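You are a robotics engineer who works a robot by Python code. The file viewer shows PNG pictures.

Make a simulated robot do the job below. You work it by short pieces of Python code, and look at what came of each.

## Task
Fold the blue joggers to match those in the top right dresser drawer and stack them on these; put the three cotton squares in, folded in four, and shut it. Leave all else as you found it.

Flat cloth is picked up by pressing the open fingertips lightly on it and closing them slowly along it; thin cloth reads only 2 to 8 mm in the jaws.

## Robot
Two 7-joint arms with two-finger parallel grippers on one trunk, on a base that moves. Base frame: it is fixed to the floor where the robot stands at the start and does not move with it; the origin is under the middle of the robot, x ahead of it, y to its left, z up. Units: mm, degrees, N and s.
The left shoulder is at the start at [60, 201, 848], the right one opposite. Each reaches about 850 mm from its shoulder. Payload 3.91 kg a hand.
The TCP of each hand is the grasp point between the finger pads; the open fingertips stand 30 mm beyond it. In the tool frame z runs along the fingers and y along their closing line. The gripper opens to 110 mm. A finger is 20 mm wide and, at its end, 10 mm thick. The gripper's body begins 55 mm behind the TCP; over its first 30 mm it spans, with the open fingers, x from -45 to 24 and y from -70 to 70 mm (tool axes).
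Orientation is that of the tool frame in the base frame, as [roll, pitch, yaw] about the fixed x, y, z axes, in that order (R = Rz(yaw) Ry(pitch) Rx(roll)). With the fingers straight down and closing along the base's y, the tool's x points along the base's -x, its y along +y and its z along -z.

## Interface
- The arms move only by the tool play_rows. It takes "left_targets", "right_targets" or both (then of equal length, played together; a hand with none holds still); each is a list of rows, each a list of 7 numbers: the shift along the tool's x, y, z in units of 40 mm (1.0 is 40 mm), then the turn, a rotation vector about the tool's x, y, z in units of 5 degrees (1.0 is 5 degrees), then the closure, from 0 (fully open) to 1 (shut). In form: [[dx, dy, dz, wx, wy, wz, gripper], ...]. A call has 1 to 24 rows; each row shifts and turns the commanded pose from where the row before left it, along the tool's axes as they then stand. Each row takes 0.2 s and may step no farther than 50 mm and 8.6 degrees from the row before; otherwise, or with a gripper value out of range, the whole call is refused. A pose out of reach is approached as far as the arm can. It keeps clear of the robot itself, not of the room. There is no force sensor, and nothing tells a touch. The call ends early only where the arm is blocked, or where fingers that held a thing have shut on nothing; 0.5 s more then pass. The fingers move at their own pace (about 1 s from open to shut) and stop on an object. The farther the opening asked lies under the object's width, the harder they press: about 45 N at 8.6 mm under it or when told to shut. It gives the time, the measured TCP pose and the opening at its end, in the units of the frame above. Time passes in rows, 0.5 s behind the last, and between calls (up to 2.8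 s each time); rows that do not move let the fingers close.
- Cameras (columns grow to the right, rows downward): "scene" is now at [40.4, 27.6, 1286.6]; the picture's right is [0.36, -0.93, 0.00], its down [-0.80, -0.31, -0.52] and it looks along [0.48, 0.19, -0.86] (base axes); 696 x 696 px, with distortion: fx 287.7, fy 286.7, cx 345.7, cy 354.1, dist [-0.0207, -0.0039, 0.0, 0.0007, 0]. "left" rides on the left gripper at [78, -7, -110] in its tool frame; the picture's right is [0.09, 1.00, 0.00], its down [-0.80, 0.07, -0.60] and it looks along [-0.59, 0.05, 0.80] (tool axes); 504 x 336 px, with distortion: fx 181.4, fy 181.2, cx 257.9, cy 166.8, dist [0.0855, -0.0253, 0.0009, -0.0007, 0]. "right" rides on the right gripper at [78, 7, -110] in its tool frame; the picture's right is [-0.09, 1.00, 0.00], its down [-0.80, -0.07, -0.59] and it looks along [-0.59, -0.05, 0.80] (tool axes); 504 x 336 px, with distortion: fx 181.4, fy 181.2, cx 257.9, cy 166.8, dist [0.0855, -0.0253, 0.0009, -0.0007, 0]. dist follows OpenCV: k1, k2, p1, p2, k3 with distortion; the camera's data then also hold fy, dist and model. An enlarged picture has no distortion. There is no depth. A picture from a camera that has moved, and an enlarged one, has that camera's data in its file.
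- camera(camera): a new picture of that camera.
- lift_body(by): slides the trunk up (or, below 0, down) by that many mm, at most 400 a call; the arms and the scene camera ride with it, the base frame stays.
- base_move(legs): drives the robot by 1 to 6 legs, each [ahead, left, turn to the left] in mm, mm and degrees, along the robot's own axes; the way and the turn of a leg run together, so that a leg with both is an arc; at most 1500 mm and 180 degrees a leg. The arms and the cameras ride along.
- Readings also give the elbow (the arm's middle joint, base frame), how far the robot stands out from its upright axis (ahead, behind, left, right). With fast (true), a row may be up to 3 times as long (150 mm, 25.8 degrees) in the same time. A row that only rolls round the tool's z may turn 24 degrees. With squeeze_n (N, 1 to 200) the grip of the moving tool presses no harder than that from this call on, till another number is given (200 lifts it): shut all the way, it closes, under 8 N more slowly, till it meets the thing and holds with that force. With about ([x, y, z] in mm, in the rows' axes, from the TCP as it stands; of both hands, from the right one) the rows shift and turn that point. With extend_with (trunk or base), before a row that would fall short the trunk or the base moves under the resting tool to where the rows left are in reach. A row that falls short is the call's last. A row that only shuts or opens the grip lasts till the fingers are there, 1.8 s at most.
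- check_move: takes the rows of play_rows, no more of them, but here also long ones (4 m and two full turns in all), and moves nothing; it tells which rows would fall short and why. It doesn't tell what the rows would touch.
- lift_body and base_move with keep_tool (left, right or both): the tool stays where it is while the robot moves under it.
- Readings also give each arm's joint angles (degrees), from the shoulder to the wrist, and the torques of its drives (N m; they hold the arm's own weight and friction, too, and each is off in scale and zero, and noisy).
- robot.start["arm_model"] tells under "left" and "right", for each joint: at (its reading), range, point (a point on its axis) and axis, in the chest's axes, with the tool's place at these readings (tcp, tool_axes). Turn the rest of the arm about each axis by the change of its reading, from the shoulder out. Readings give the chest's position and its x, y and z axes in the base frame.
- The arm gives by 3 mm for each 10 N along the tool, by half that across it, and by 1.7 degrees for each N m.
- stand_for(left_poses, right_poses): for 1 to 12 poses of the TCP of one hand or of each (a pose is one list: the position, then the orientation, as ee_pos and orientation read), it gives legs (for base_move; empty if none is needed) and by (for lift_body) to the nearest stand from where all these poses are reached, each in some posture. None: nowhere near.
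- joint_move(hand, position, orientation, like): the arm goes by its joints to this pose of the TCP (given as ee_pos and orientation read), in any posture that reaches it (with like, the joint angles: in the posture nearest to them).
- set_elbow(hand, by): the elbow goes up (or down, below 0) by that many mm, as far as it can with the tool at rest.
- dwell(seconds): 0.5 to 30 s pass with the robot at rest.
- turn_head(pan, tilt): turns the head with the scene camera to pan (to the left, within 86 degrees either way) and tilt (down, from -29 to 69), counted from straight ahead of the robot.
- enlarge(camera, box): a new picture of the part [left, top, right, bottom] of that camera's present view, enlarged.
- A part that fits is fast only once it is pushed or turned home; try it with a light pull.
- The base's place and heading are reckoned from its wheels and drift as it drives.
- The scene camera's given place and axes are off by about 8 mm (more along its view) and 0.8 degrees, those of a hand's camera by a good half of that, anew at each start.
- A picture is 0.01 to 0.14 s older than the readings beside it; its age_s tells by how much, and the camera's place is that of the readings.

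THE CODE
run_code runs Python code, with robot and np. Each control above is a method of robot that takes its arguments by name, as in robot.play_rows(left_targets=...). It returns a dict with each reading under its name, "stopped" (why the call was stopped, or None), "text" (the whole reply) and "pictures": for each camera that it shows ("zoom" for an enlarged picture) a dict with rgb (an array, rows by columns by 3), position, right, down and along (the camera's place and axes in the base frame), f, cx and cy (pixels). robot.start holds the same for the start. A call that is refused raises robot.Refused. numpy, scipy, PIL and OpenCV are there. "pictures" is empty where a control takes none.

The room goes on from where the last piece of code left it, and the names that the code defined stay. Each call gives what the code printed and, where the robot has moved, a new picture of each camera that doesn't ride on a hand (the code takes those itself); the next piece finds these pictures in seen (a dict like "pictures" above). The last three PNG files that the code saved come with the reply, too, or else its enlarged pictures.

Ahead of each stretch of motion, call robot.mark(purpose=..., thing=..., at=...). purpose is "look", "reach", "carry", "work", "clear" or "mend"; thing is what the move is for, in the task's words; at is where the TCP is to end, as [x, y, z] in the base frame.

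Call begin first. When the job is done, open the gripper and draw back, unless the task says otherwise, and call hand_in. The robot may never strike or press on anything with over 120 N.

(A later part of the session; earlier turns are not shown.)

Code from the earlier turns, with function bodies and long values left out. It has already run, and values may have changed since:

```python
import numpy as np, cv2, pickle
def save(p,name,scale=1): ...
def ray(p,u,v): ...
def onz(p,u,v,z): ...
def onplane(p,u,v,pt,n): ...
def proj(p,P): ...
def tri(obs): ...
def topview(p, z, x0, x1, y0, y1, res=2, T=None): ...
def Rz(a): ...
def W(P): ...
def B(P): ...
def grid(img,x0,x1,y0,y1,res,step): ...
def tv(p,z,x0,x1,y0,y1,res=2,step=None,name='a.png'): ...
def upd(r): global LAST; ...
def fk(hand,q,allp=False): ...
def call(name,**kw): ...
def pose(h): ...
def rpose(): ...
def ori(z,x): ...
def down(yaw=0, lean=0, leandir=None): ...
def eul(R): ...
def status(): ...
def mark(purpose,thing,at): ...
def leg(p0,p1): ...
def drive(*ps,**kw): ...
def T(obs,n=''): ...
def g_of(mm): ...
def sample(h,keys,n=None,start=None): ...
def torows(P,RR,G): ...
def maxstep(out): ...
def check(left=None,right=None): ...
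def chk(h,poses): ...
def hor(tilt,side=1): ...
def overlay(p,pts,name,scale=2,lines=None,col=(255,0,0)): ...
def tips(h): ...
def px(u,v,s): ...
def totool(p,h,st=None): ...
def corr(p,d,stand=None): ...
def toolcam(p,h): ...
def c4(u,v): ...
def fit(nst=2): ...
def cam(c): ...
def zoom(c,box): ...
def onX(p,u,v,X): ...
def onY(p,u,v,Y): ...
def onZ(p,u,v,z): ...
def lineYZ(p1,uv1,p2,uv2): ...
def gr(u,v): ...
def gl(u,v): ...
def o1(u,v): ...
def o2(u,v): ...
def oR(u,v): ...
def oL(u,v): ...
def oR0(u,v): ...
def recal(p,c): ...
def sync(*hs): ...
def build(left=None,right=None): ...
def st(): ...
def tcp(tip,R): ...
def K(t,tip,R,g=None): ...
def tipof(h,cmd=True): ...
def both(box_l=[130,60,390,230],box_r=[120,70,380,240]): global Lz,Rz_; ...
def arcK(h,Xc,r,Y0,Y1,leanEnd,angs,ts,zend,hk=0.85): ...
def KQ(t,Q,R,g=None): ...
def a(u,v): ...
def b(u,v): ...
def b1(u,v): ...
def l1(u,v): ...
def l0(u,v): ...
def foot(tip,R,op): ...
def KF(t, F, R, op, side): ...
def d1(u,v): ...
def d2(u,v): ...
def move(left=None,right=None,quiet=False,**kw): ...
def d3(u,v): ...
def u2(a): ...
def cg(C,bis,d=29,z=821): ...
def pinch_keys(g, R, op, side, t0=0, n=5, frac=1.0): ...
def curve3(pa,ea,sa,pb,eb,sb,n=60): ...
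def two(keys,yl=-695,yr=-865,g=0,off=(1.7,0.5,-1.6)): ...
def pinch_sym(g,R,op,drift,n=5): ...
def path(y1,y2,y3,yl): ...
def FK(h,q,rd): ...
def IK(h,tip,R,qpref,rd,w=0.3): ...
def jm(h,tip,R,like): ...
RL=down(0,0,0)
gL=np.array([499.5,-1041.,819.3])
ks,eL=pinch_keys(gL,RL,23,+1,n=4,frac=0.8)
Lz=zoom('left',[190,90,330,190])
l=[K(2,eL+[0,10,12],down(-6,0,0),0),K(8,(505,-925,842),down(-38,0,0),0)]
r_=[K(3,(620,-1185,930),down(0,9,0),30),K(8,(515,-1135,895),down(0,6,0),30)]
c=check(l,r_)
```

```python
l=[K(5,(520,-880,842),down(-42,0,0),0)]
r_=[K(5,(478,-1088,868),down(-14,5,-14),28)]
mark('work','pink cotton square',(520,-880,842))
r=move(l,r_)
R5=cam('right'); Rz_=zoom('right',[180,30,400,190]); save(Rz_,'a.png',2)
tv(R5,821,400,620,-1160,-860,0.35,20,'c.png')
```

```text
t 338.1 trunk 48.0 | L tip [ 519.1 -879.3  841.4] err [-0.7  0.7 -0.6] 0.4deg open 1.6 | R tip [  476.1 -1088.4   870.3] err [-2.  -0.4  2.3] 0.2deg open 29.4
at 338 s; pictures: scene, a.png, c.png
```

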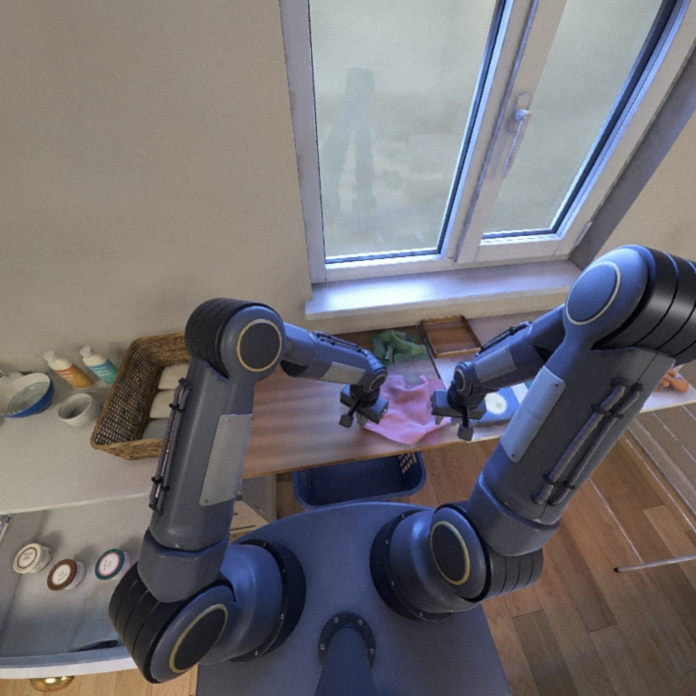

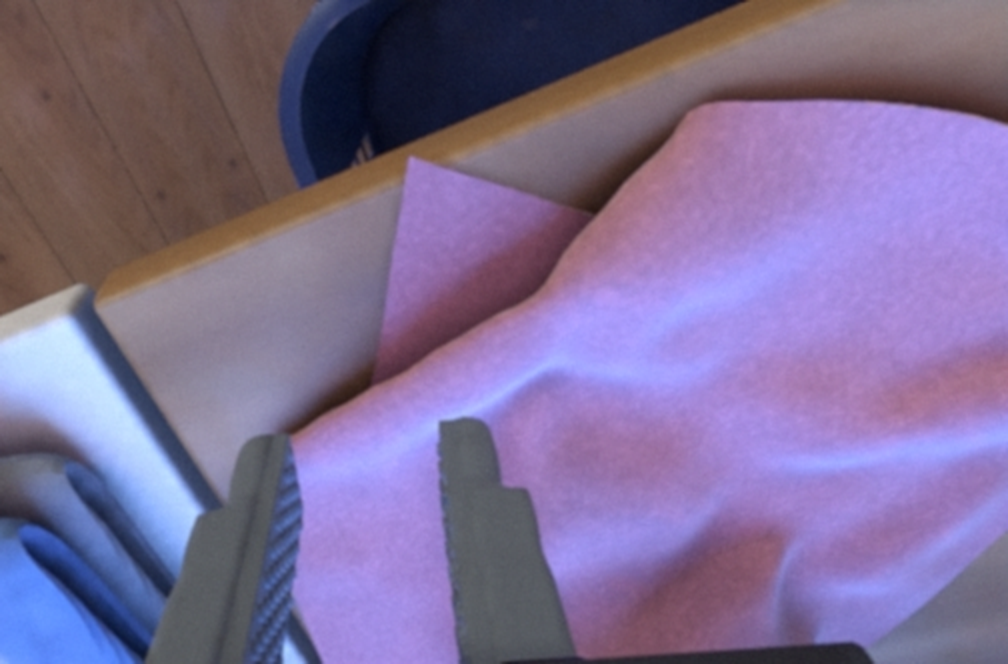

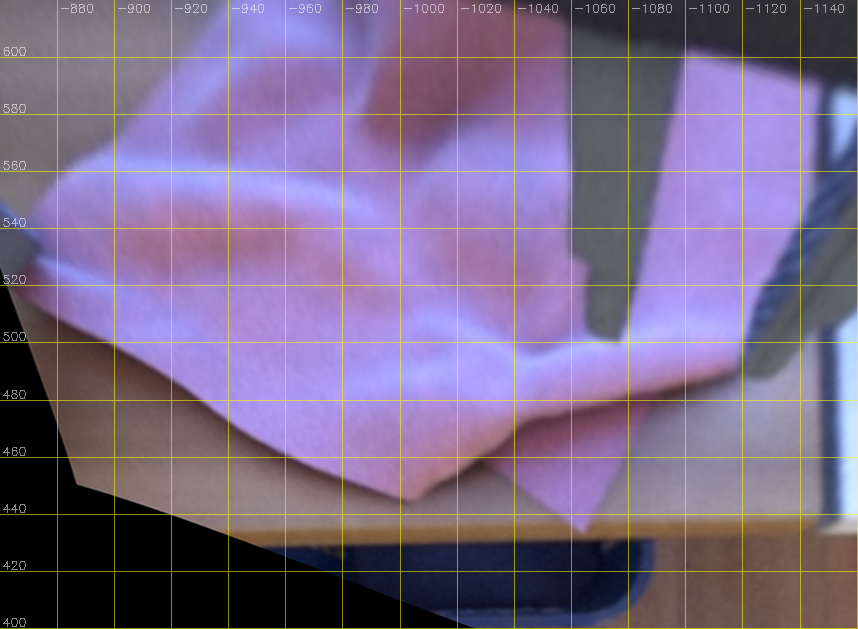

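```python
RR=down(13,0,0); gR=cg((434,-1064),14,24,818.0)+[1.9,0.4,0]
print(gR)
mark('reach','pink cotton square',gR)
r=move(None,[K(4,gR+[-4,-2,18],RR,24),K(6,gR,RR,24)])
Rz_=zoom('right',[190,90,330,190]); save(Rz_,'a.png',1.6)
ks,eR=pinch_sym(gR,RR,24,(6,1.5,0),n=4)
r=move(None,ks)
Rz_=zoom('right',[190,90,330,190]); save(Rz_,'b.png',1.6)
```

```text
[  459.2 -1057.8   818. ]
t 340.0 trunk 48.0 | L tip [ 518.7 -879.4  841.5] err [-1.1  0.6 -0.5] 0.4deg open 1.6 | R tip [  457.2 -1058.5   821.8] err [-1.9 -0.8  3.8] 0.2deg open 23.4 
t 341.4 trunk 48.0 | L tip [ 519.  -879.4  841.4] err [-0.8  0.5 -0.6] 0.4deg open 1.6 | R tip [  462.2 -1057.2   821.7] err [-2.9 -0.9  3.7] 0.1deg open 0.0
at 341 s; pictures: scene, a.png, b.png
```

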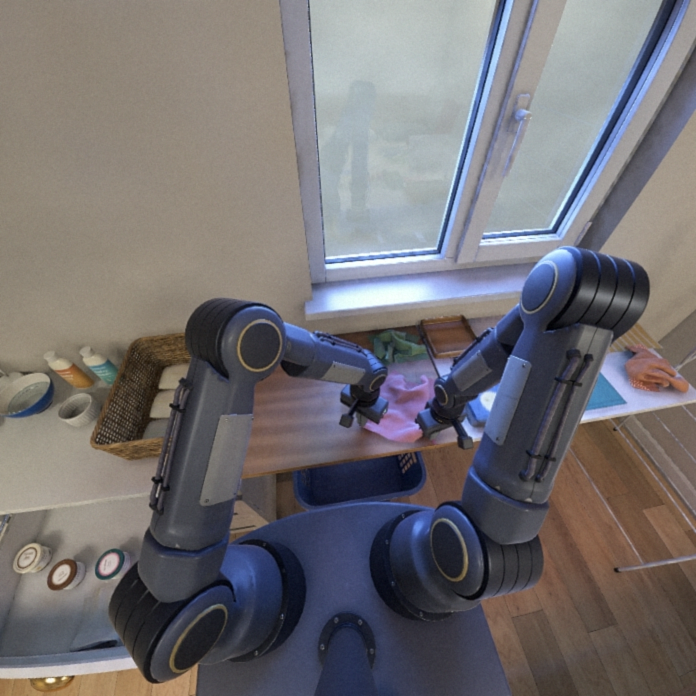

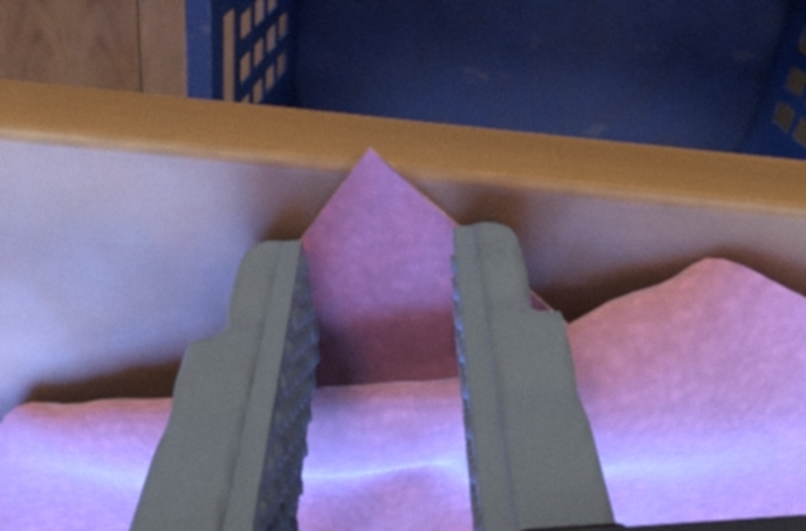

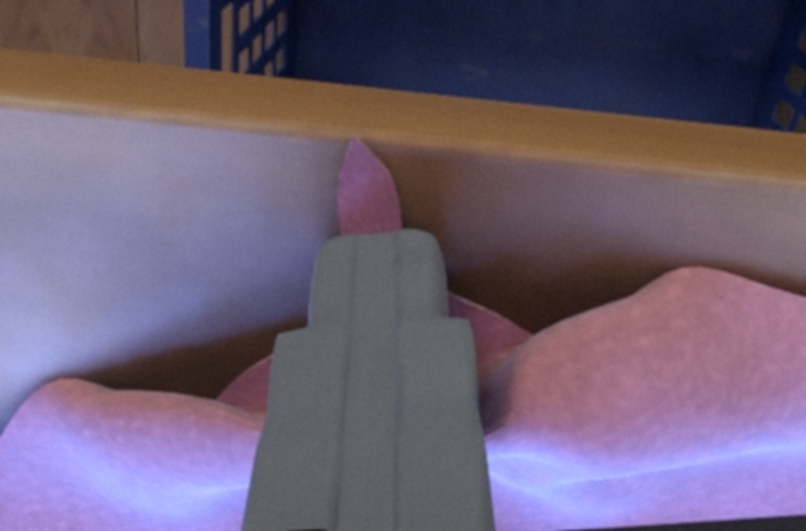

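```python
mark('work','pink cotton square',eR+[0,-3,19])
r=move(None,[K(3,eR+[0,-3,19],RR,0)])
Rz_=zoom('right',[170,70,350,200]); save(Rz_,'b.png',1.6)
R5=cam('right'); tv(R5,821,400,560,-1140,-960,0.25,10,'c.png')
```

```text
t 342.4 trunk 48.0 | L tip [ 519.1 -879.4  841.5] err [-0.7  0.6 -0.5] 0.4deg open 1.6 | R tip [  463.5 -1059.3   838.5] err [-1.7 -0.1  1.5] 0.2deg open 0.0
at 342 s; pictures: scene, b.png, c.png
```

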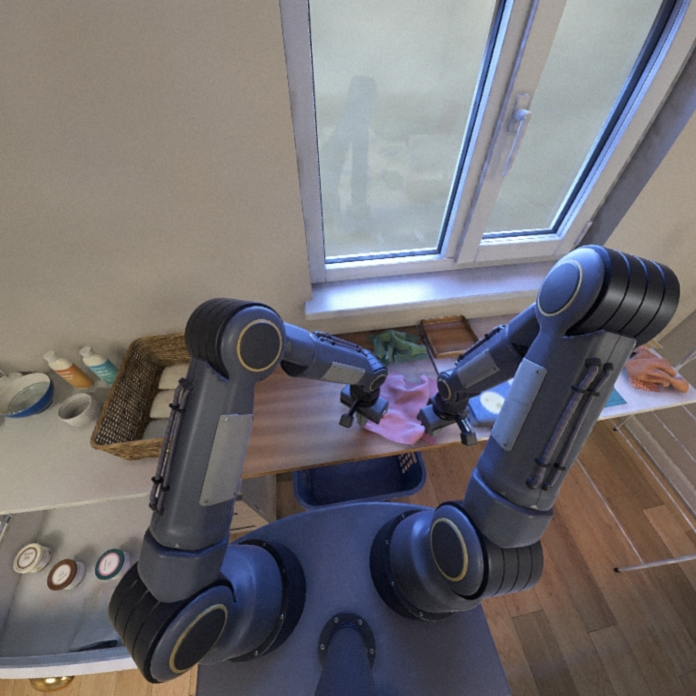

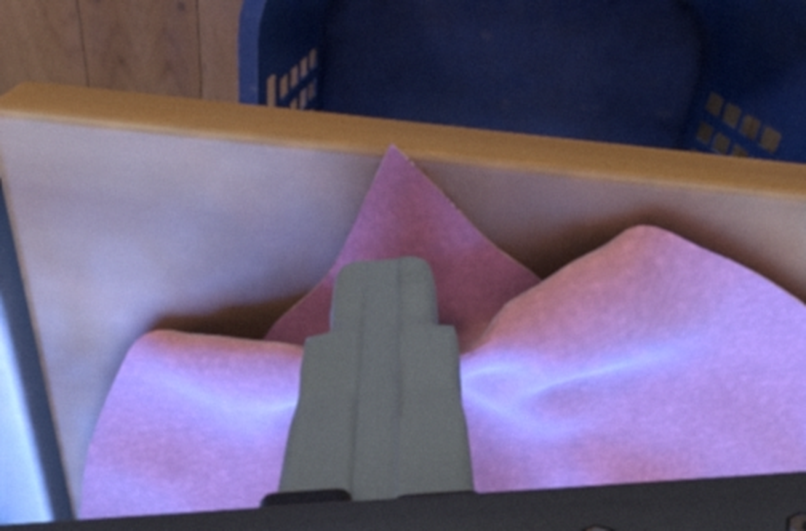

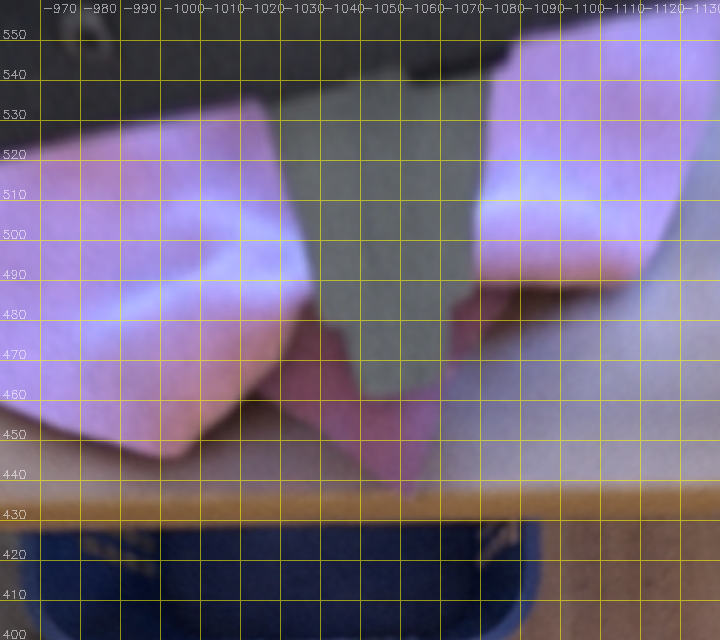

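```python
RR=down(-33,0,0); offR=np.array([1.9,0.5,0])
gR=np.array([459.7,-1047.5,818.3])+offR
mark('mend','pink cotton square',gR)
r=move(None,[K(6,np.array([454,-1056.5,826])+offR,RR,12),K(9,np.array([459.7,-1047.5,824.5])+offR,RR,32),K(11,gR,RR,32)])
Rz_=zoom('right',[170,70,350,200]); save(Rz_,'b.png',1.8)
```

```text
t 345.8 trunk 48.0 | L tip [ 519.  -879.3  841.3] err [-0.9  0.7 -0.7] 0.4deg open 1.6 | R tip [  460.3 -1047.2   821.5] err [-1.4 -0.4  3.2] 0.3deg open 29.9
at 346 s; pictures: scene, b.png
```

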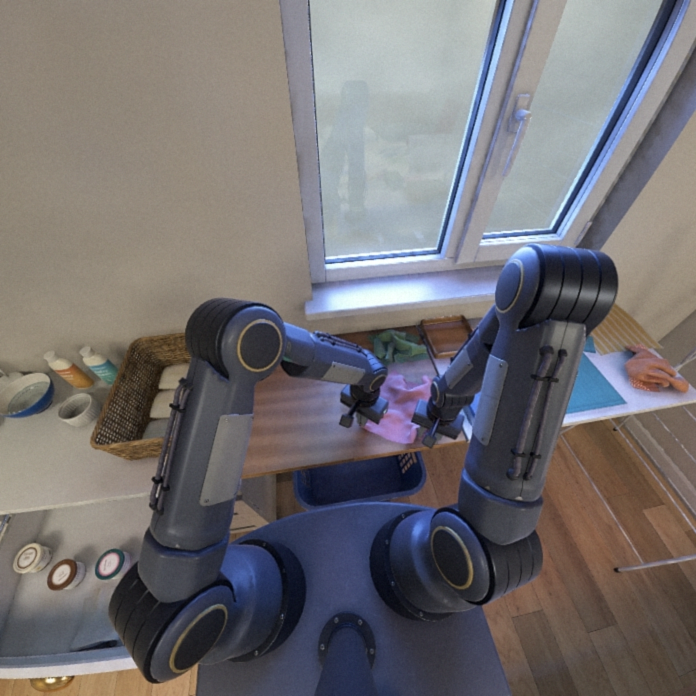

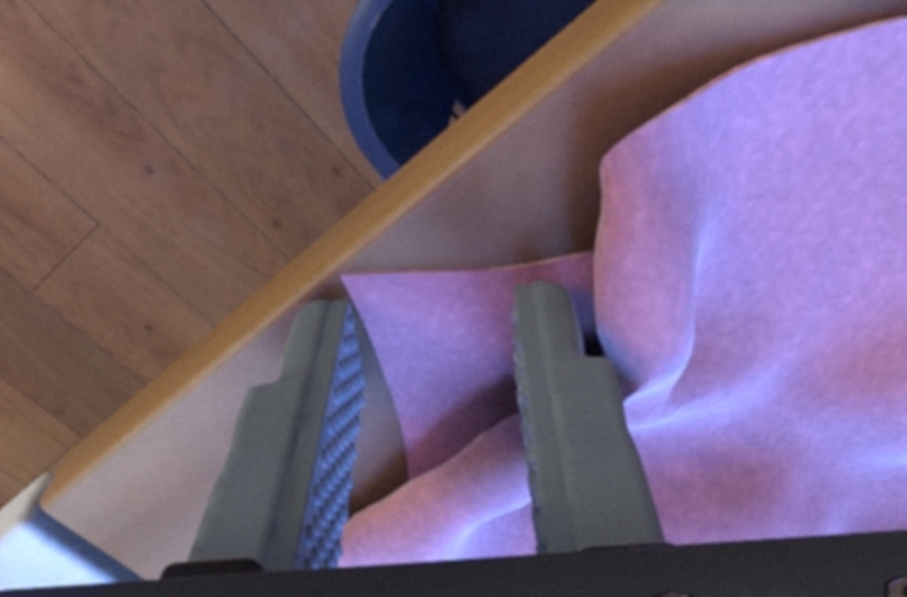

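```python
ks,eR=pinch_keys(gR,RR,31,+1,n=5,frac=1.0)
r=move(None,ks)
Rz_=zoom('right',[170,70,350,200]); save(Rz_,'b.png',1.8)
```

```text
t 347.3 trunk 48.0 | L tip [ 519.  -879.4  841.4] err [-0.8  0.5 -0.6] 0.4deg open 1.6 | R tip [  467.  -1036.7   821.5] err [-2.2 -1.5  3.2] 0.3deg open 2.6
at 347 s; pictures: scene, b.png
```

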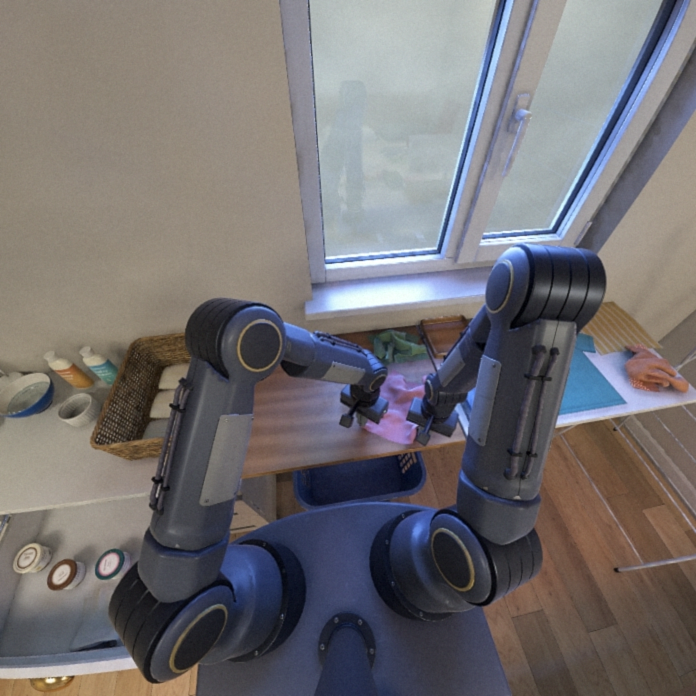

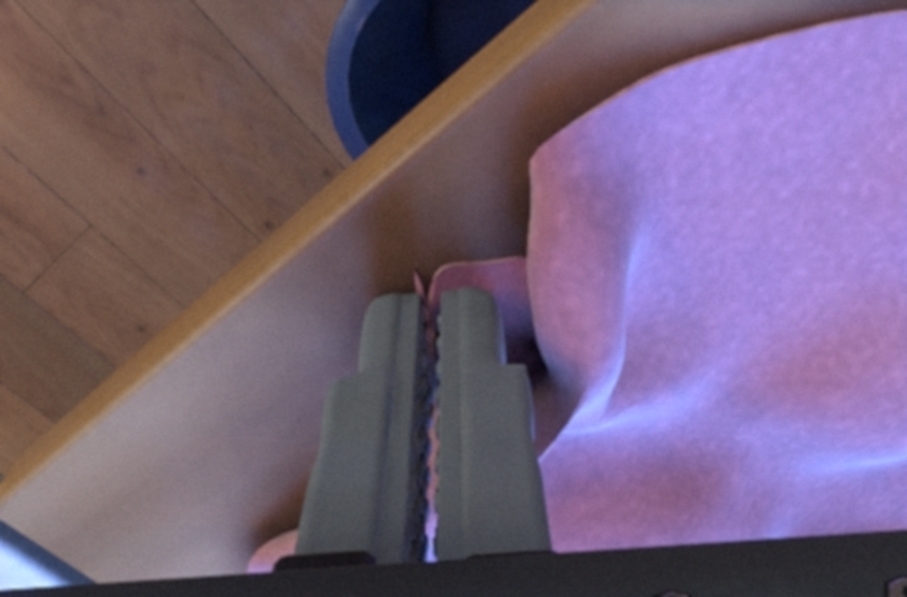

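```python
l=[K(5,(510,-862,895),down(-45,0,0),0),K(10,(495,-775,1000),down(-45,-10,0),0),K(15,(480,-688,1075),down(-45,-20,0),0)]
r_=[K(5,(487,-1048,890),down(-10,0,0),0),K(10,(494,-964,998),down(0,-10,0),0),K(15,(481.7,-877,1073.4),down(0,-20,0),0)]
c=check(l,r_)
if 'every row' in c['text']:
    mark('work','pink cotton square',(480,-688,1075))
    r=move(l,r_)
    L5=cam('left');R5=cam('right'); save(L5,'a.png',2); save(R5,'b.png',2)
    Zs=zoom('scene',[220,320,400,480]); save(Zs,'c.png',1.2)
```

```text
{'left': (np.float64(31.1), np.float64(2.4)), 'right': (np.float64(31.7), np.float64(5.5))}
every row is in reach
t 351.5 trunk 48.0 | L tip [ 479.7 -688.9 1074.7] err [-0.2 -0.9 -0.3] 0.2deg open 1.6 | R tip [ 480.  -877.6 1074.7] err [-1.6 -0.6  1.3] 0.3deg open 2.6
at 353 s; pictures: scene, a.png, b.png, c.png
```

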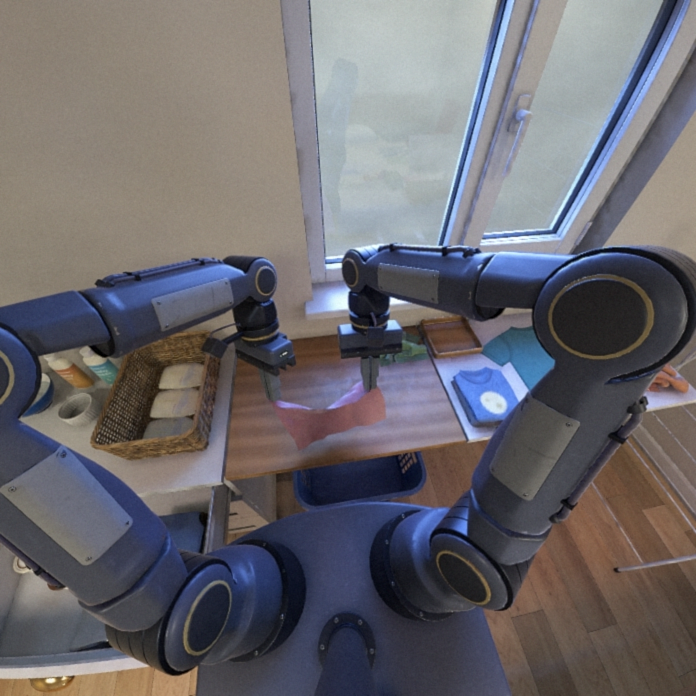

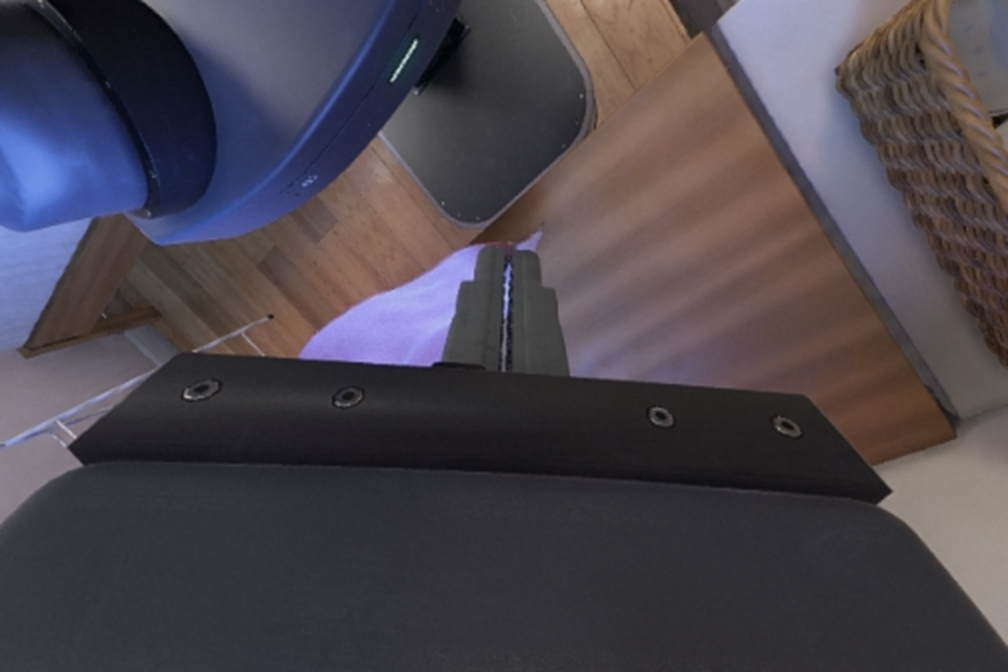

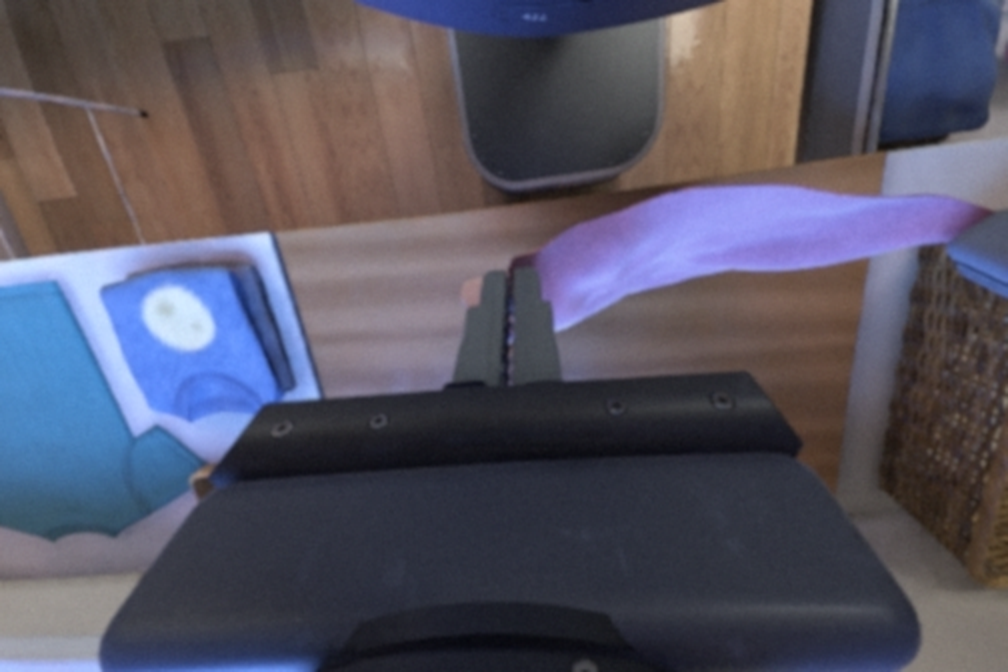

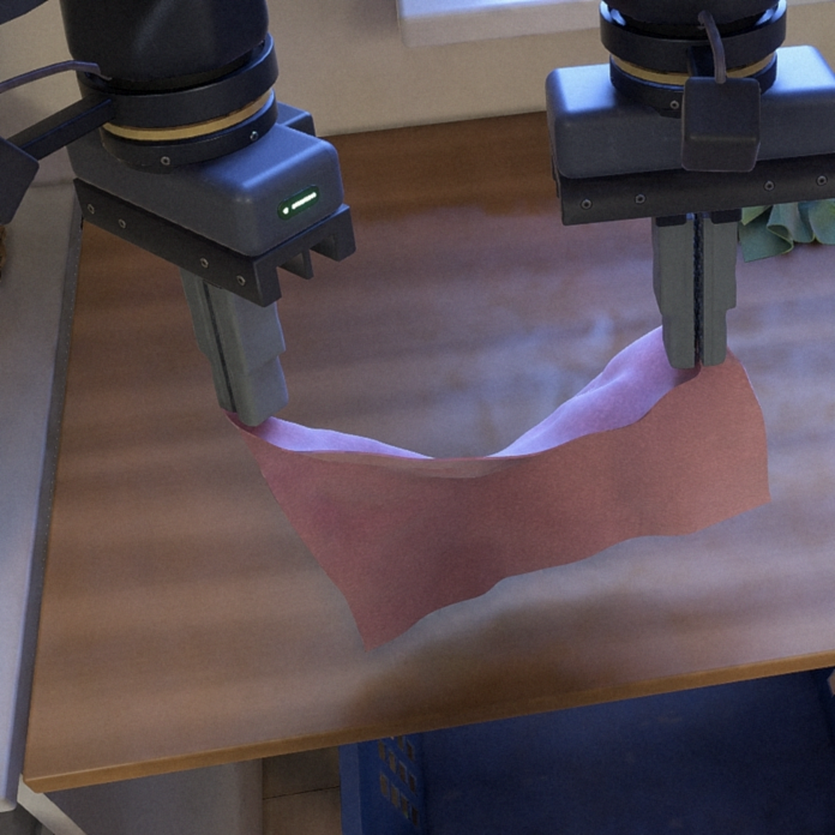

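```python
print(onZ(Zs,*px(370,651,1.2),842),onZ(Zs,*px(770,500,1.2),855))
def two2(keys,yl,yr,yawl=0,yawr=0,g=0,off=(1.7,0.5,-1.6),dzl=0):
    l=[K(t,(x,yl,z+dzl),down(yawl,ln,0),g) for t,x,z,ln in keys]
    r=[K(t,np.array((x,yr,z))+off,down(yawr,ln,0),g) for t,x,z,ln in keys]
    return l,r
l,r_=two2([(3,515,1048,-20),(7,595,990,-20),(11,665,932,-20)],-683,-880,-45,0)
c=check(l,r_)
if 'every row' in c['text']:
    mark('work','pink cotton square',(665,-683,932))
    r=move(l,r_)
    Zs=zoom('scene',[250,320,390,460]); save(Zs,'a.png',1.2)
    tv(Zs,821,460,740,-940,-620,0.4,20,'b.png')
```

```text
[ 463.7 -706.9  842. ] [ 516.8 -942.   855. ]
{'left': (np.float64(27.6), np.float64(0.0)), 'right': (np.float64(27.6), np.float64(0.0))}
every row is in reach
t 355.2 trunk 48.0 | L tip [ 664.4 -683.8  931. ] err [-0.5 -0.7 -1.1] 0.3deg open 1.6 | R tip [ 664.9 -880.4  931.1] err [-1.8 -1.   0.7] 0.2deg open 2.6
at 355 s; pictures: scene, a.png, b.png
```

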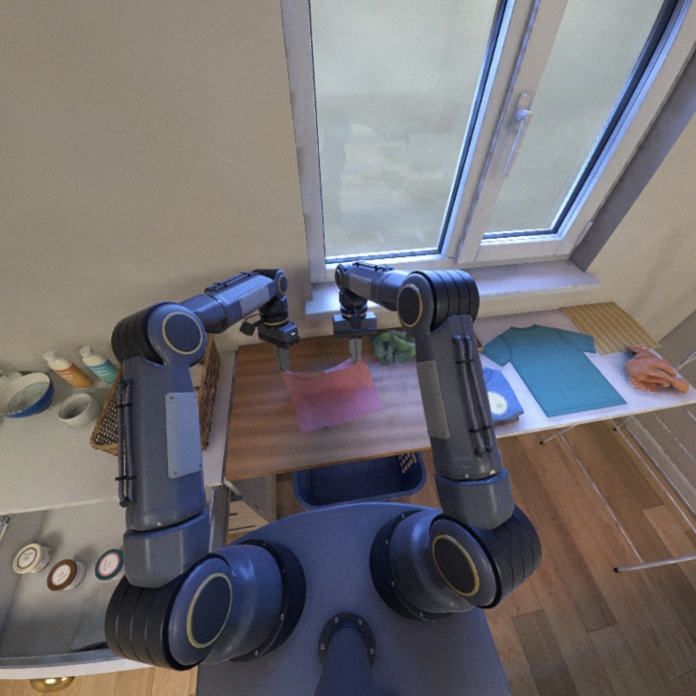

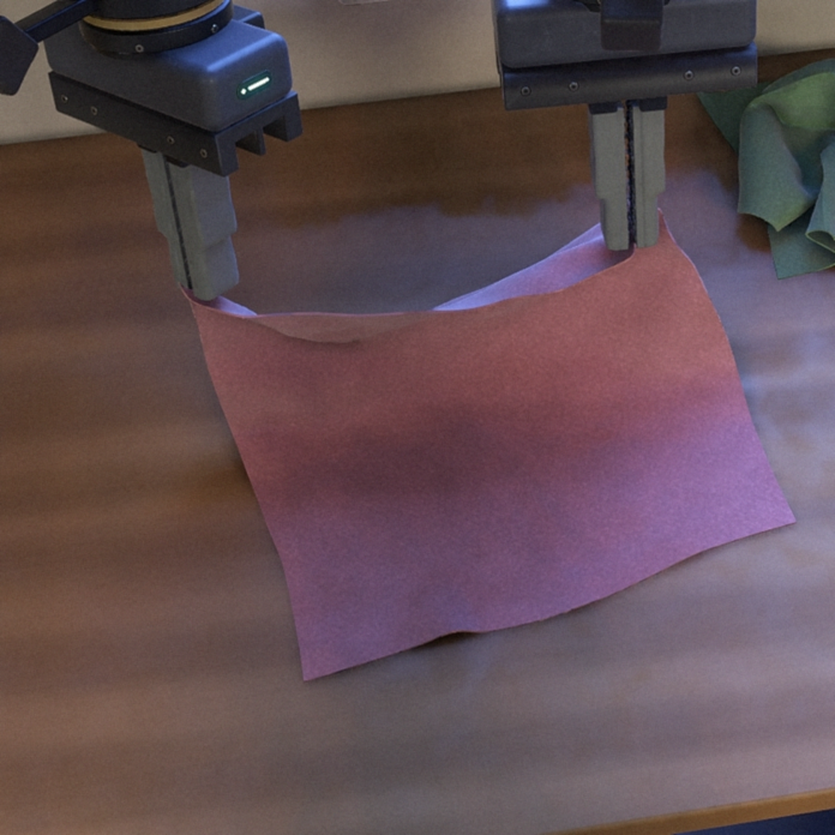

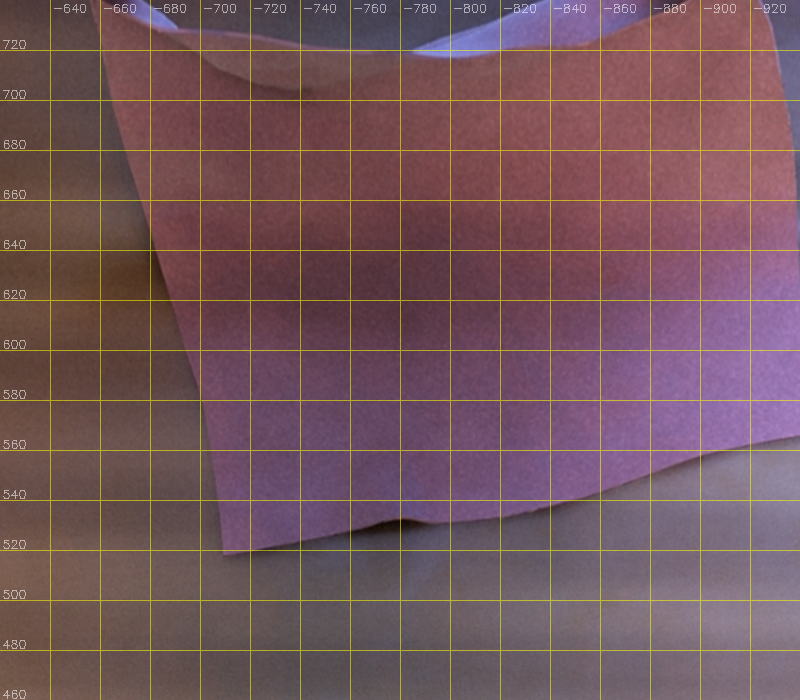

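```python
print(onZ(Zs,*px(304,681,1.2),821),onZ(Zs,*px(795,522,1.2),821))
oR=np.array([1.7,0.6,-1.4])
l=[K(3,(642,-697,893),down(-38,-16,8),0),K(6,(596,-707,865),down(-34,-8,11),0),K(9,(553,-716,842),down(-33,0,0),0),K(12,(535,-719.5,827),down(-33,0,0),0)]
r_=[K(3,np.array((674,-892,893))+oR,down(8,-16,8),0),K(6,np.array((635,-901,865))+oR,down(11,-8,11),0),K(9,np.array((592,-910,842))+oR,down(11.5,0,0),0),K(12,np.array((574,-913.5,827))+oR,down(11.5,0,0),0)]
c=check(l,r_)
if 'every row' in c['text']:
    mark('work','pink cotton square',(535,-719.5,827))
    r=move(l,r_)
    both([100,60,400,230],[120,60,420,230]); save(Lz,'a.png',2); save(Rz_,'b.png',2)
    Zs=zoom('scene',[275,345,395,450]); save(Zs,'c.png',1.2)
```

```text
[ 517.9 -709.5  821. ] [ 567.6 -949.2  821. ]
{'left': (np.float64(20.4), np.float64(3.3)), 'right': (np.float64(19.9), np.float64(3.4))}
every row is in reach
t 358.2 trunk 48.0 | L tip [ 534.  -719.8  826.6] err [-0.9 -0.4 -0.4] 0.3deg open 1.6 | R tip [ 573.9 -914.4  826.3] err [-1.8 -1.4  0.7] 0.1deg open 2.6
at 358 s; pictures: scene, a.png, b.png, c.png
```

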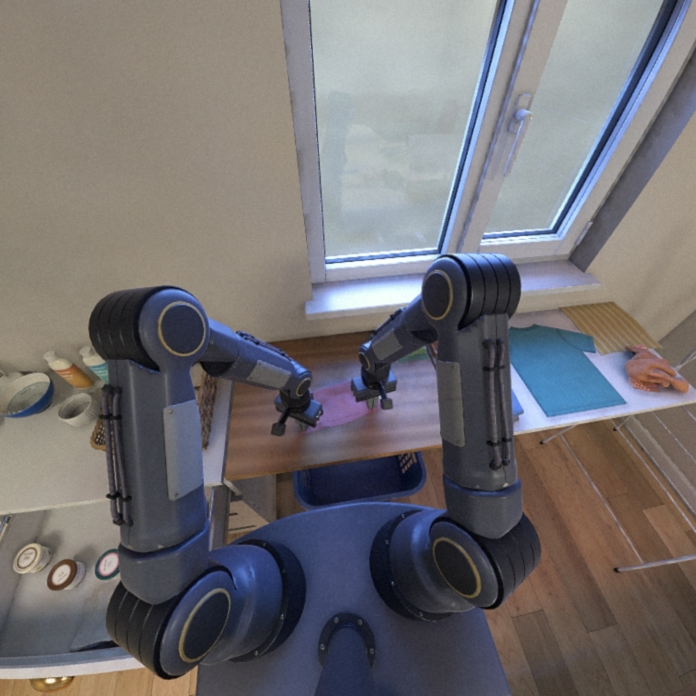

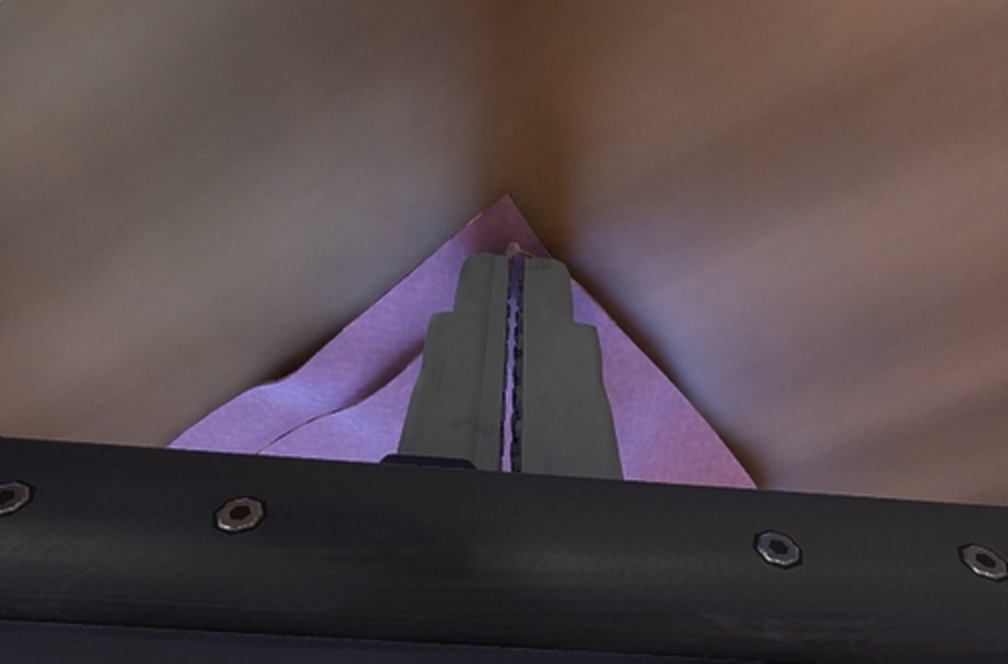

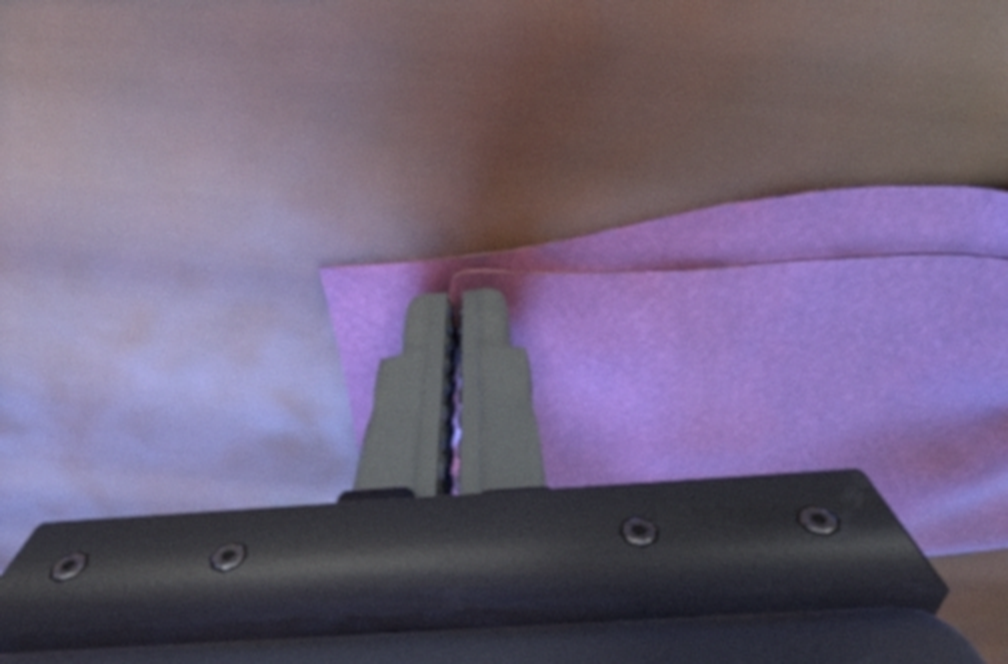

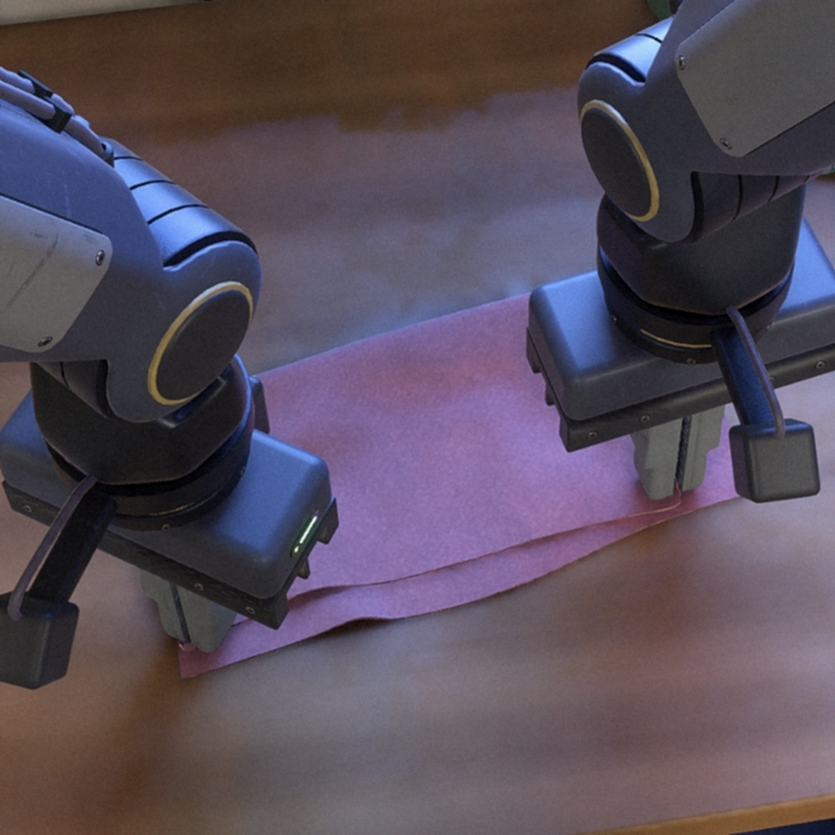

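```python
tl=tipof('left'); tr=tipof('right'); n_=np.array([0.979,0.202,0]); e_=np.array([0.202,-0.979,0])
Ra_=down(-33,0,0); Rb_=down(11.5,0,0)
tl2=tl-7*n_; tr2=tr-4*n_
mark('clear','pink cotton square',(560,-740,905))
l=[K(2,tl2,Ra_,0),K(3,tl2+[-1,1,0],Ra_,14),K(5,tl2+[-4,3,1],Ra_,36),K(7,tl2+[-6,4,22],Ra_,36),K(12,(565,-745,905),down(-5,0,0),36)]
r_=[K(2,tr2,Rb_,0),K(3,tr2+4*e_,Rb_,14),K(5,tr2+18*e_+[0,0,1],Rb_,42),K(7,tr2+22*e_+[0,0,22],Rb_,42),K(12,(600,-1010,925),down(5,5,0),30)]
r=move(l,r_)
L5=cam('left');R5=cam('right'); Zs=zoom('scene',[275,345,395,450]); save(Zs,'a.png',1.2)
tv(L5,823,480,720,-980,-660,0.4,20,'b.png');tv(Zs,823,480,720,-980,-660,0.4,20,'c.png')
```

```text
t 361.8 trunk 48.0 | L tip [ 564.  -745.3  904.7] err [-0.9 -0.4 -0.3] 0.2deg open 35.6 | R tip [  597.7 -1011.7   926.6] err [-2.2 -1.6  1.6] 0.1deg open 30.4
at 362 s; pictures: scene, a.png, b.png, c.png
```

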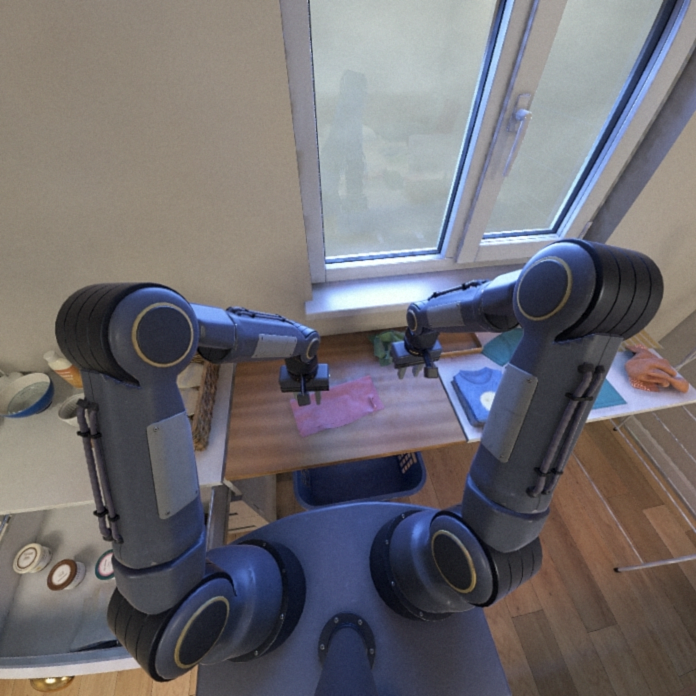

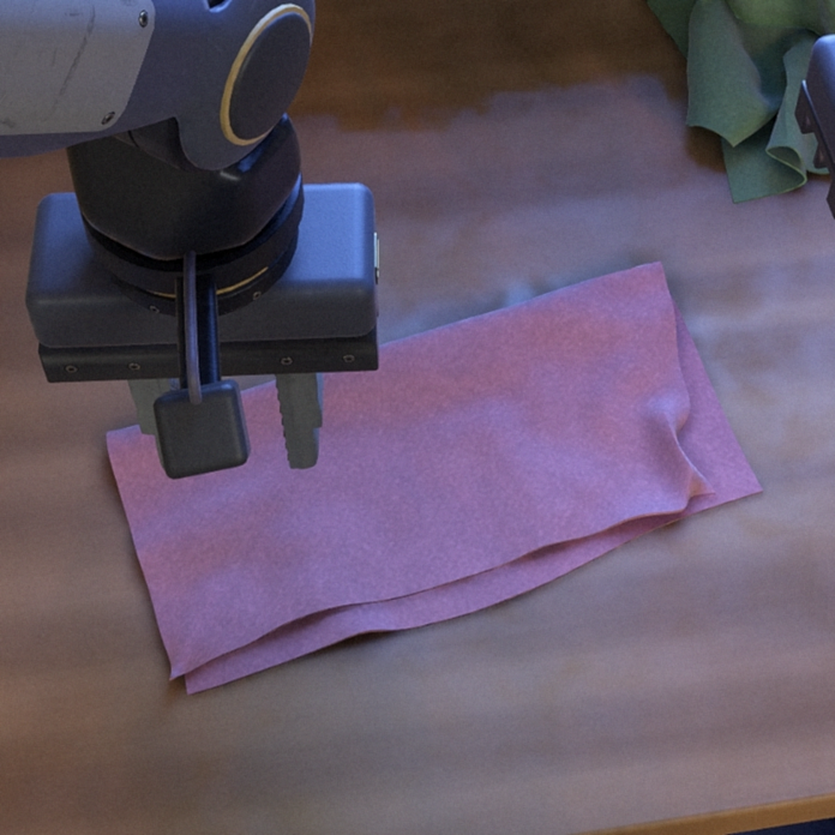

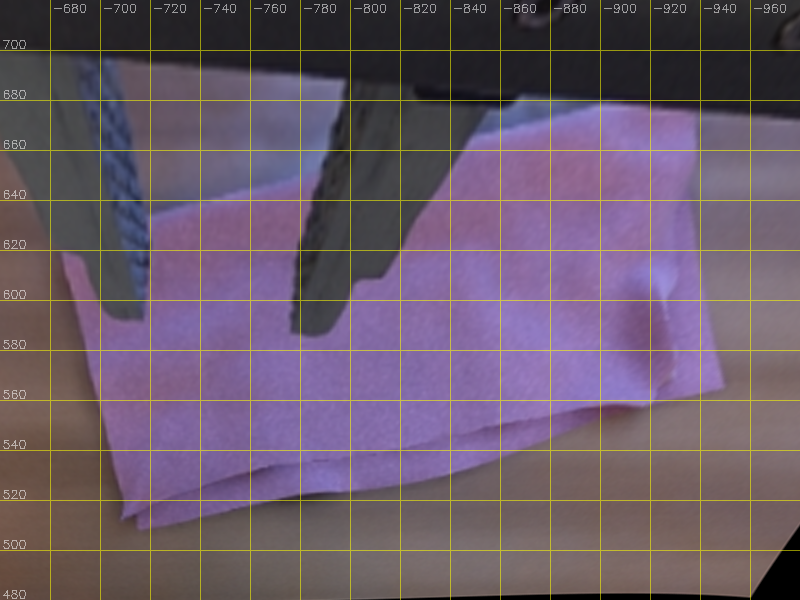

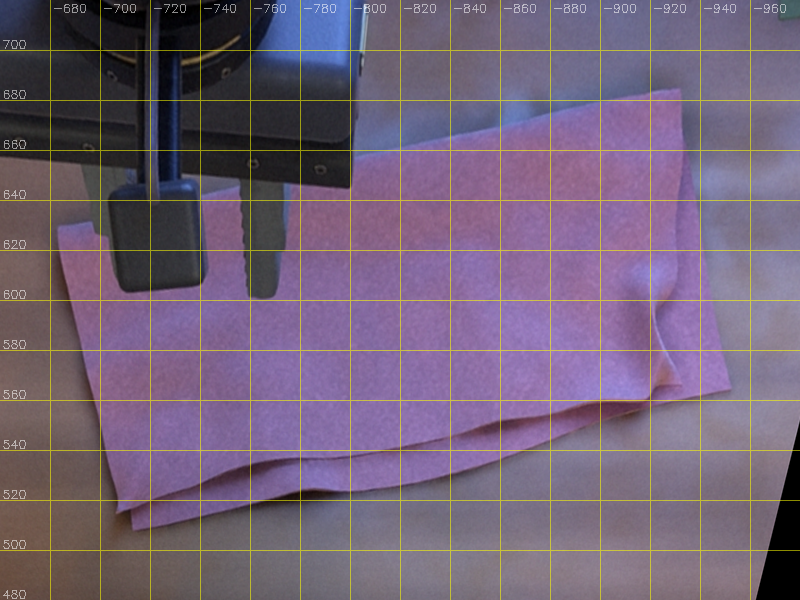

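```python
R0_=down(12.7,0,0); g=np.array([582.,-821.5,820.0])
mark('reach','pink cotton square',g)
r=move([K(4,g+[0,4,22],R0_,38),K(6,g,R0_,38)],None)
ks,e=pinch_sym(g,R0_,38,(-7*0.976,-7*0.22,0))
r=move(ks,None)
Lz=zoom('left',[130,40,390,210]); save(Lz,'a.png',1.8)
mark('carry','pink cotton square',e+[0,0,50])
r=move([K(5,e+[0,0,50],R0_,0)],None)
Lz=zoom('left',[130,40,390,210]); save(Lz,'b.png',1.8)
Zs=zoom('scene',[285,350,395,450]); save(Zs,'c.png',1.2)
```

```text
t 363.9 trunk 48.0 | L tip [ 581.2 -822.   821.8] err [-0.8 -0.5  1.8] 0.0deg open 27.8 | R tip [  597.7 -1011.9   926.3] err [-2.3 -1.9  1.3] 0.1deg open 30.4 
t 366.0 trunk 48.0 | L tip [ 575.4 -823.9  821.9] err [ 0.  -0.8  1.9] 0.4deg open 8.3 | R tip [  597.7 -1011.9   926.5] err [-2.3 -1.9  1.5] 0.1deg open 30.4 
t 367.4 trunk 48.0 | L tip [ 573.7 -823.3  869.3] err [-1.4 -0.3 -0.7] 0.0deg open 8.1 | R tip [  598.1 -1011.6   926.4] err [-1.9 -1.5  1.4] 0.1deg open 30.4
at 367 s; pictures: scene, a.png, b.png, c.png
```

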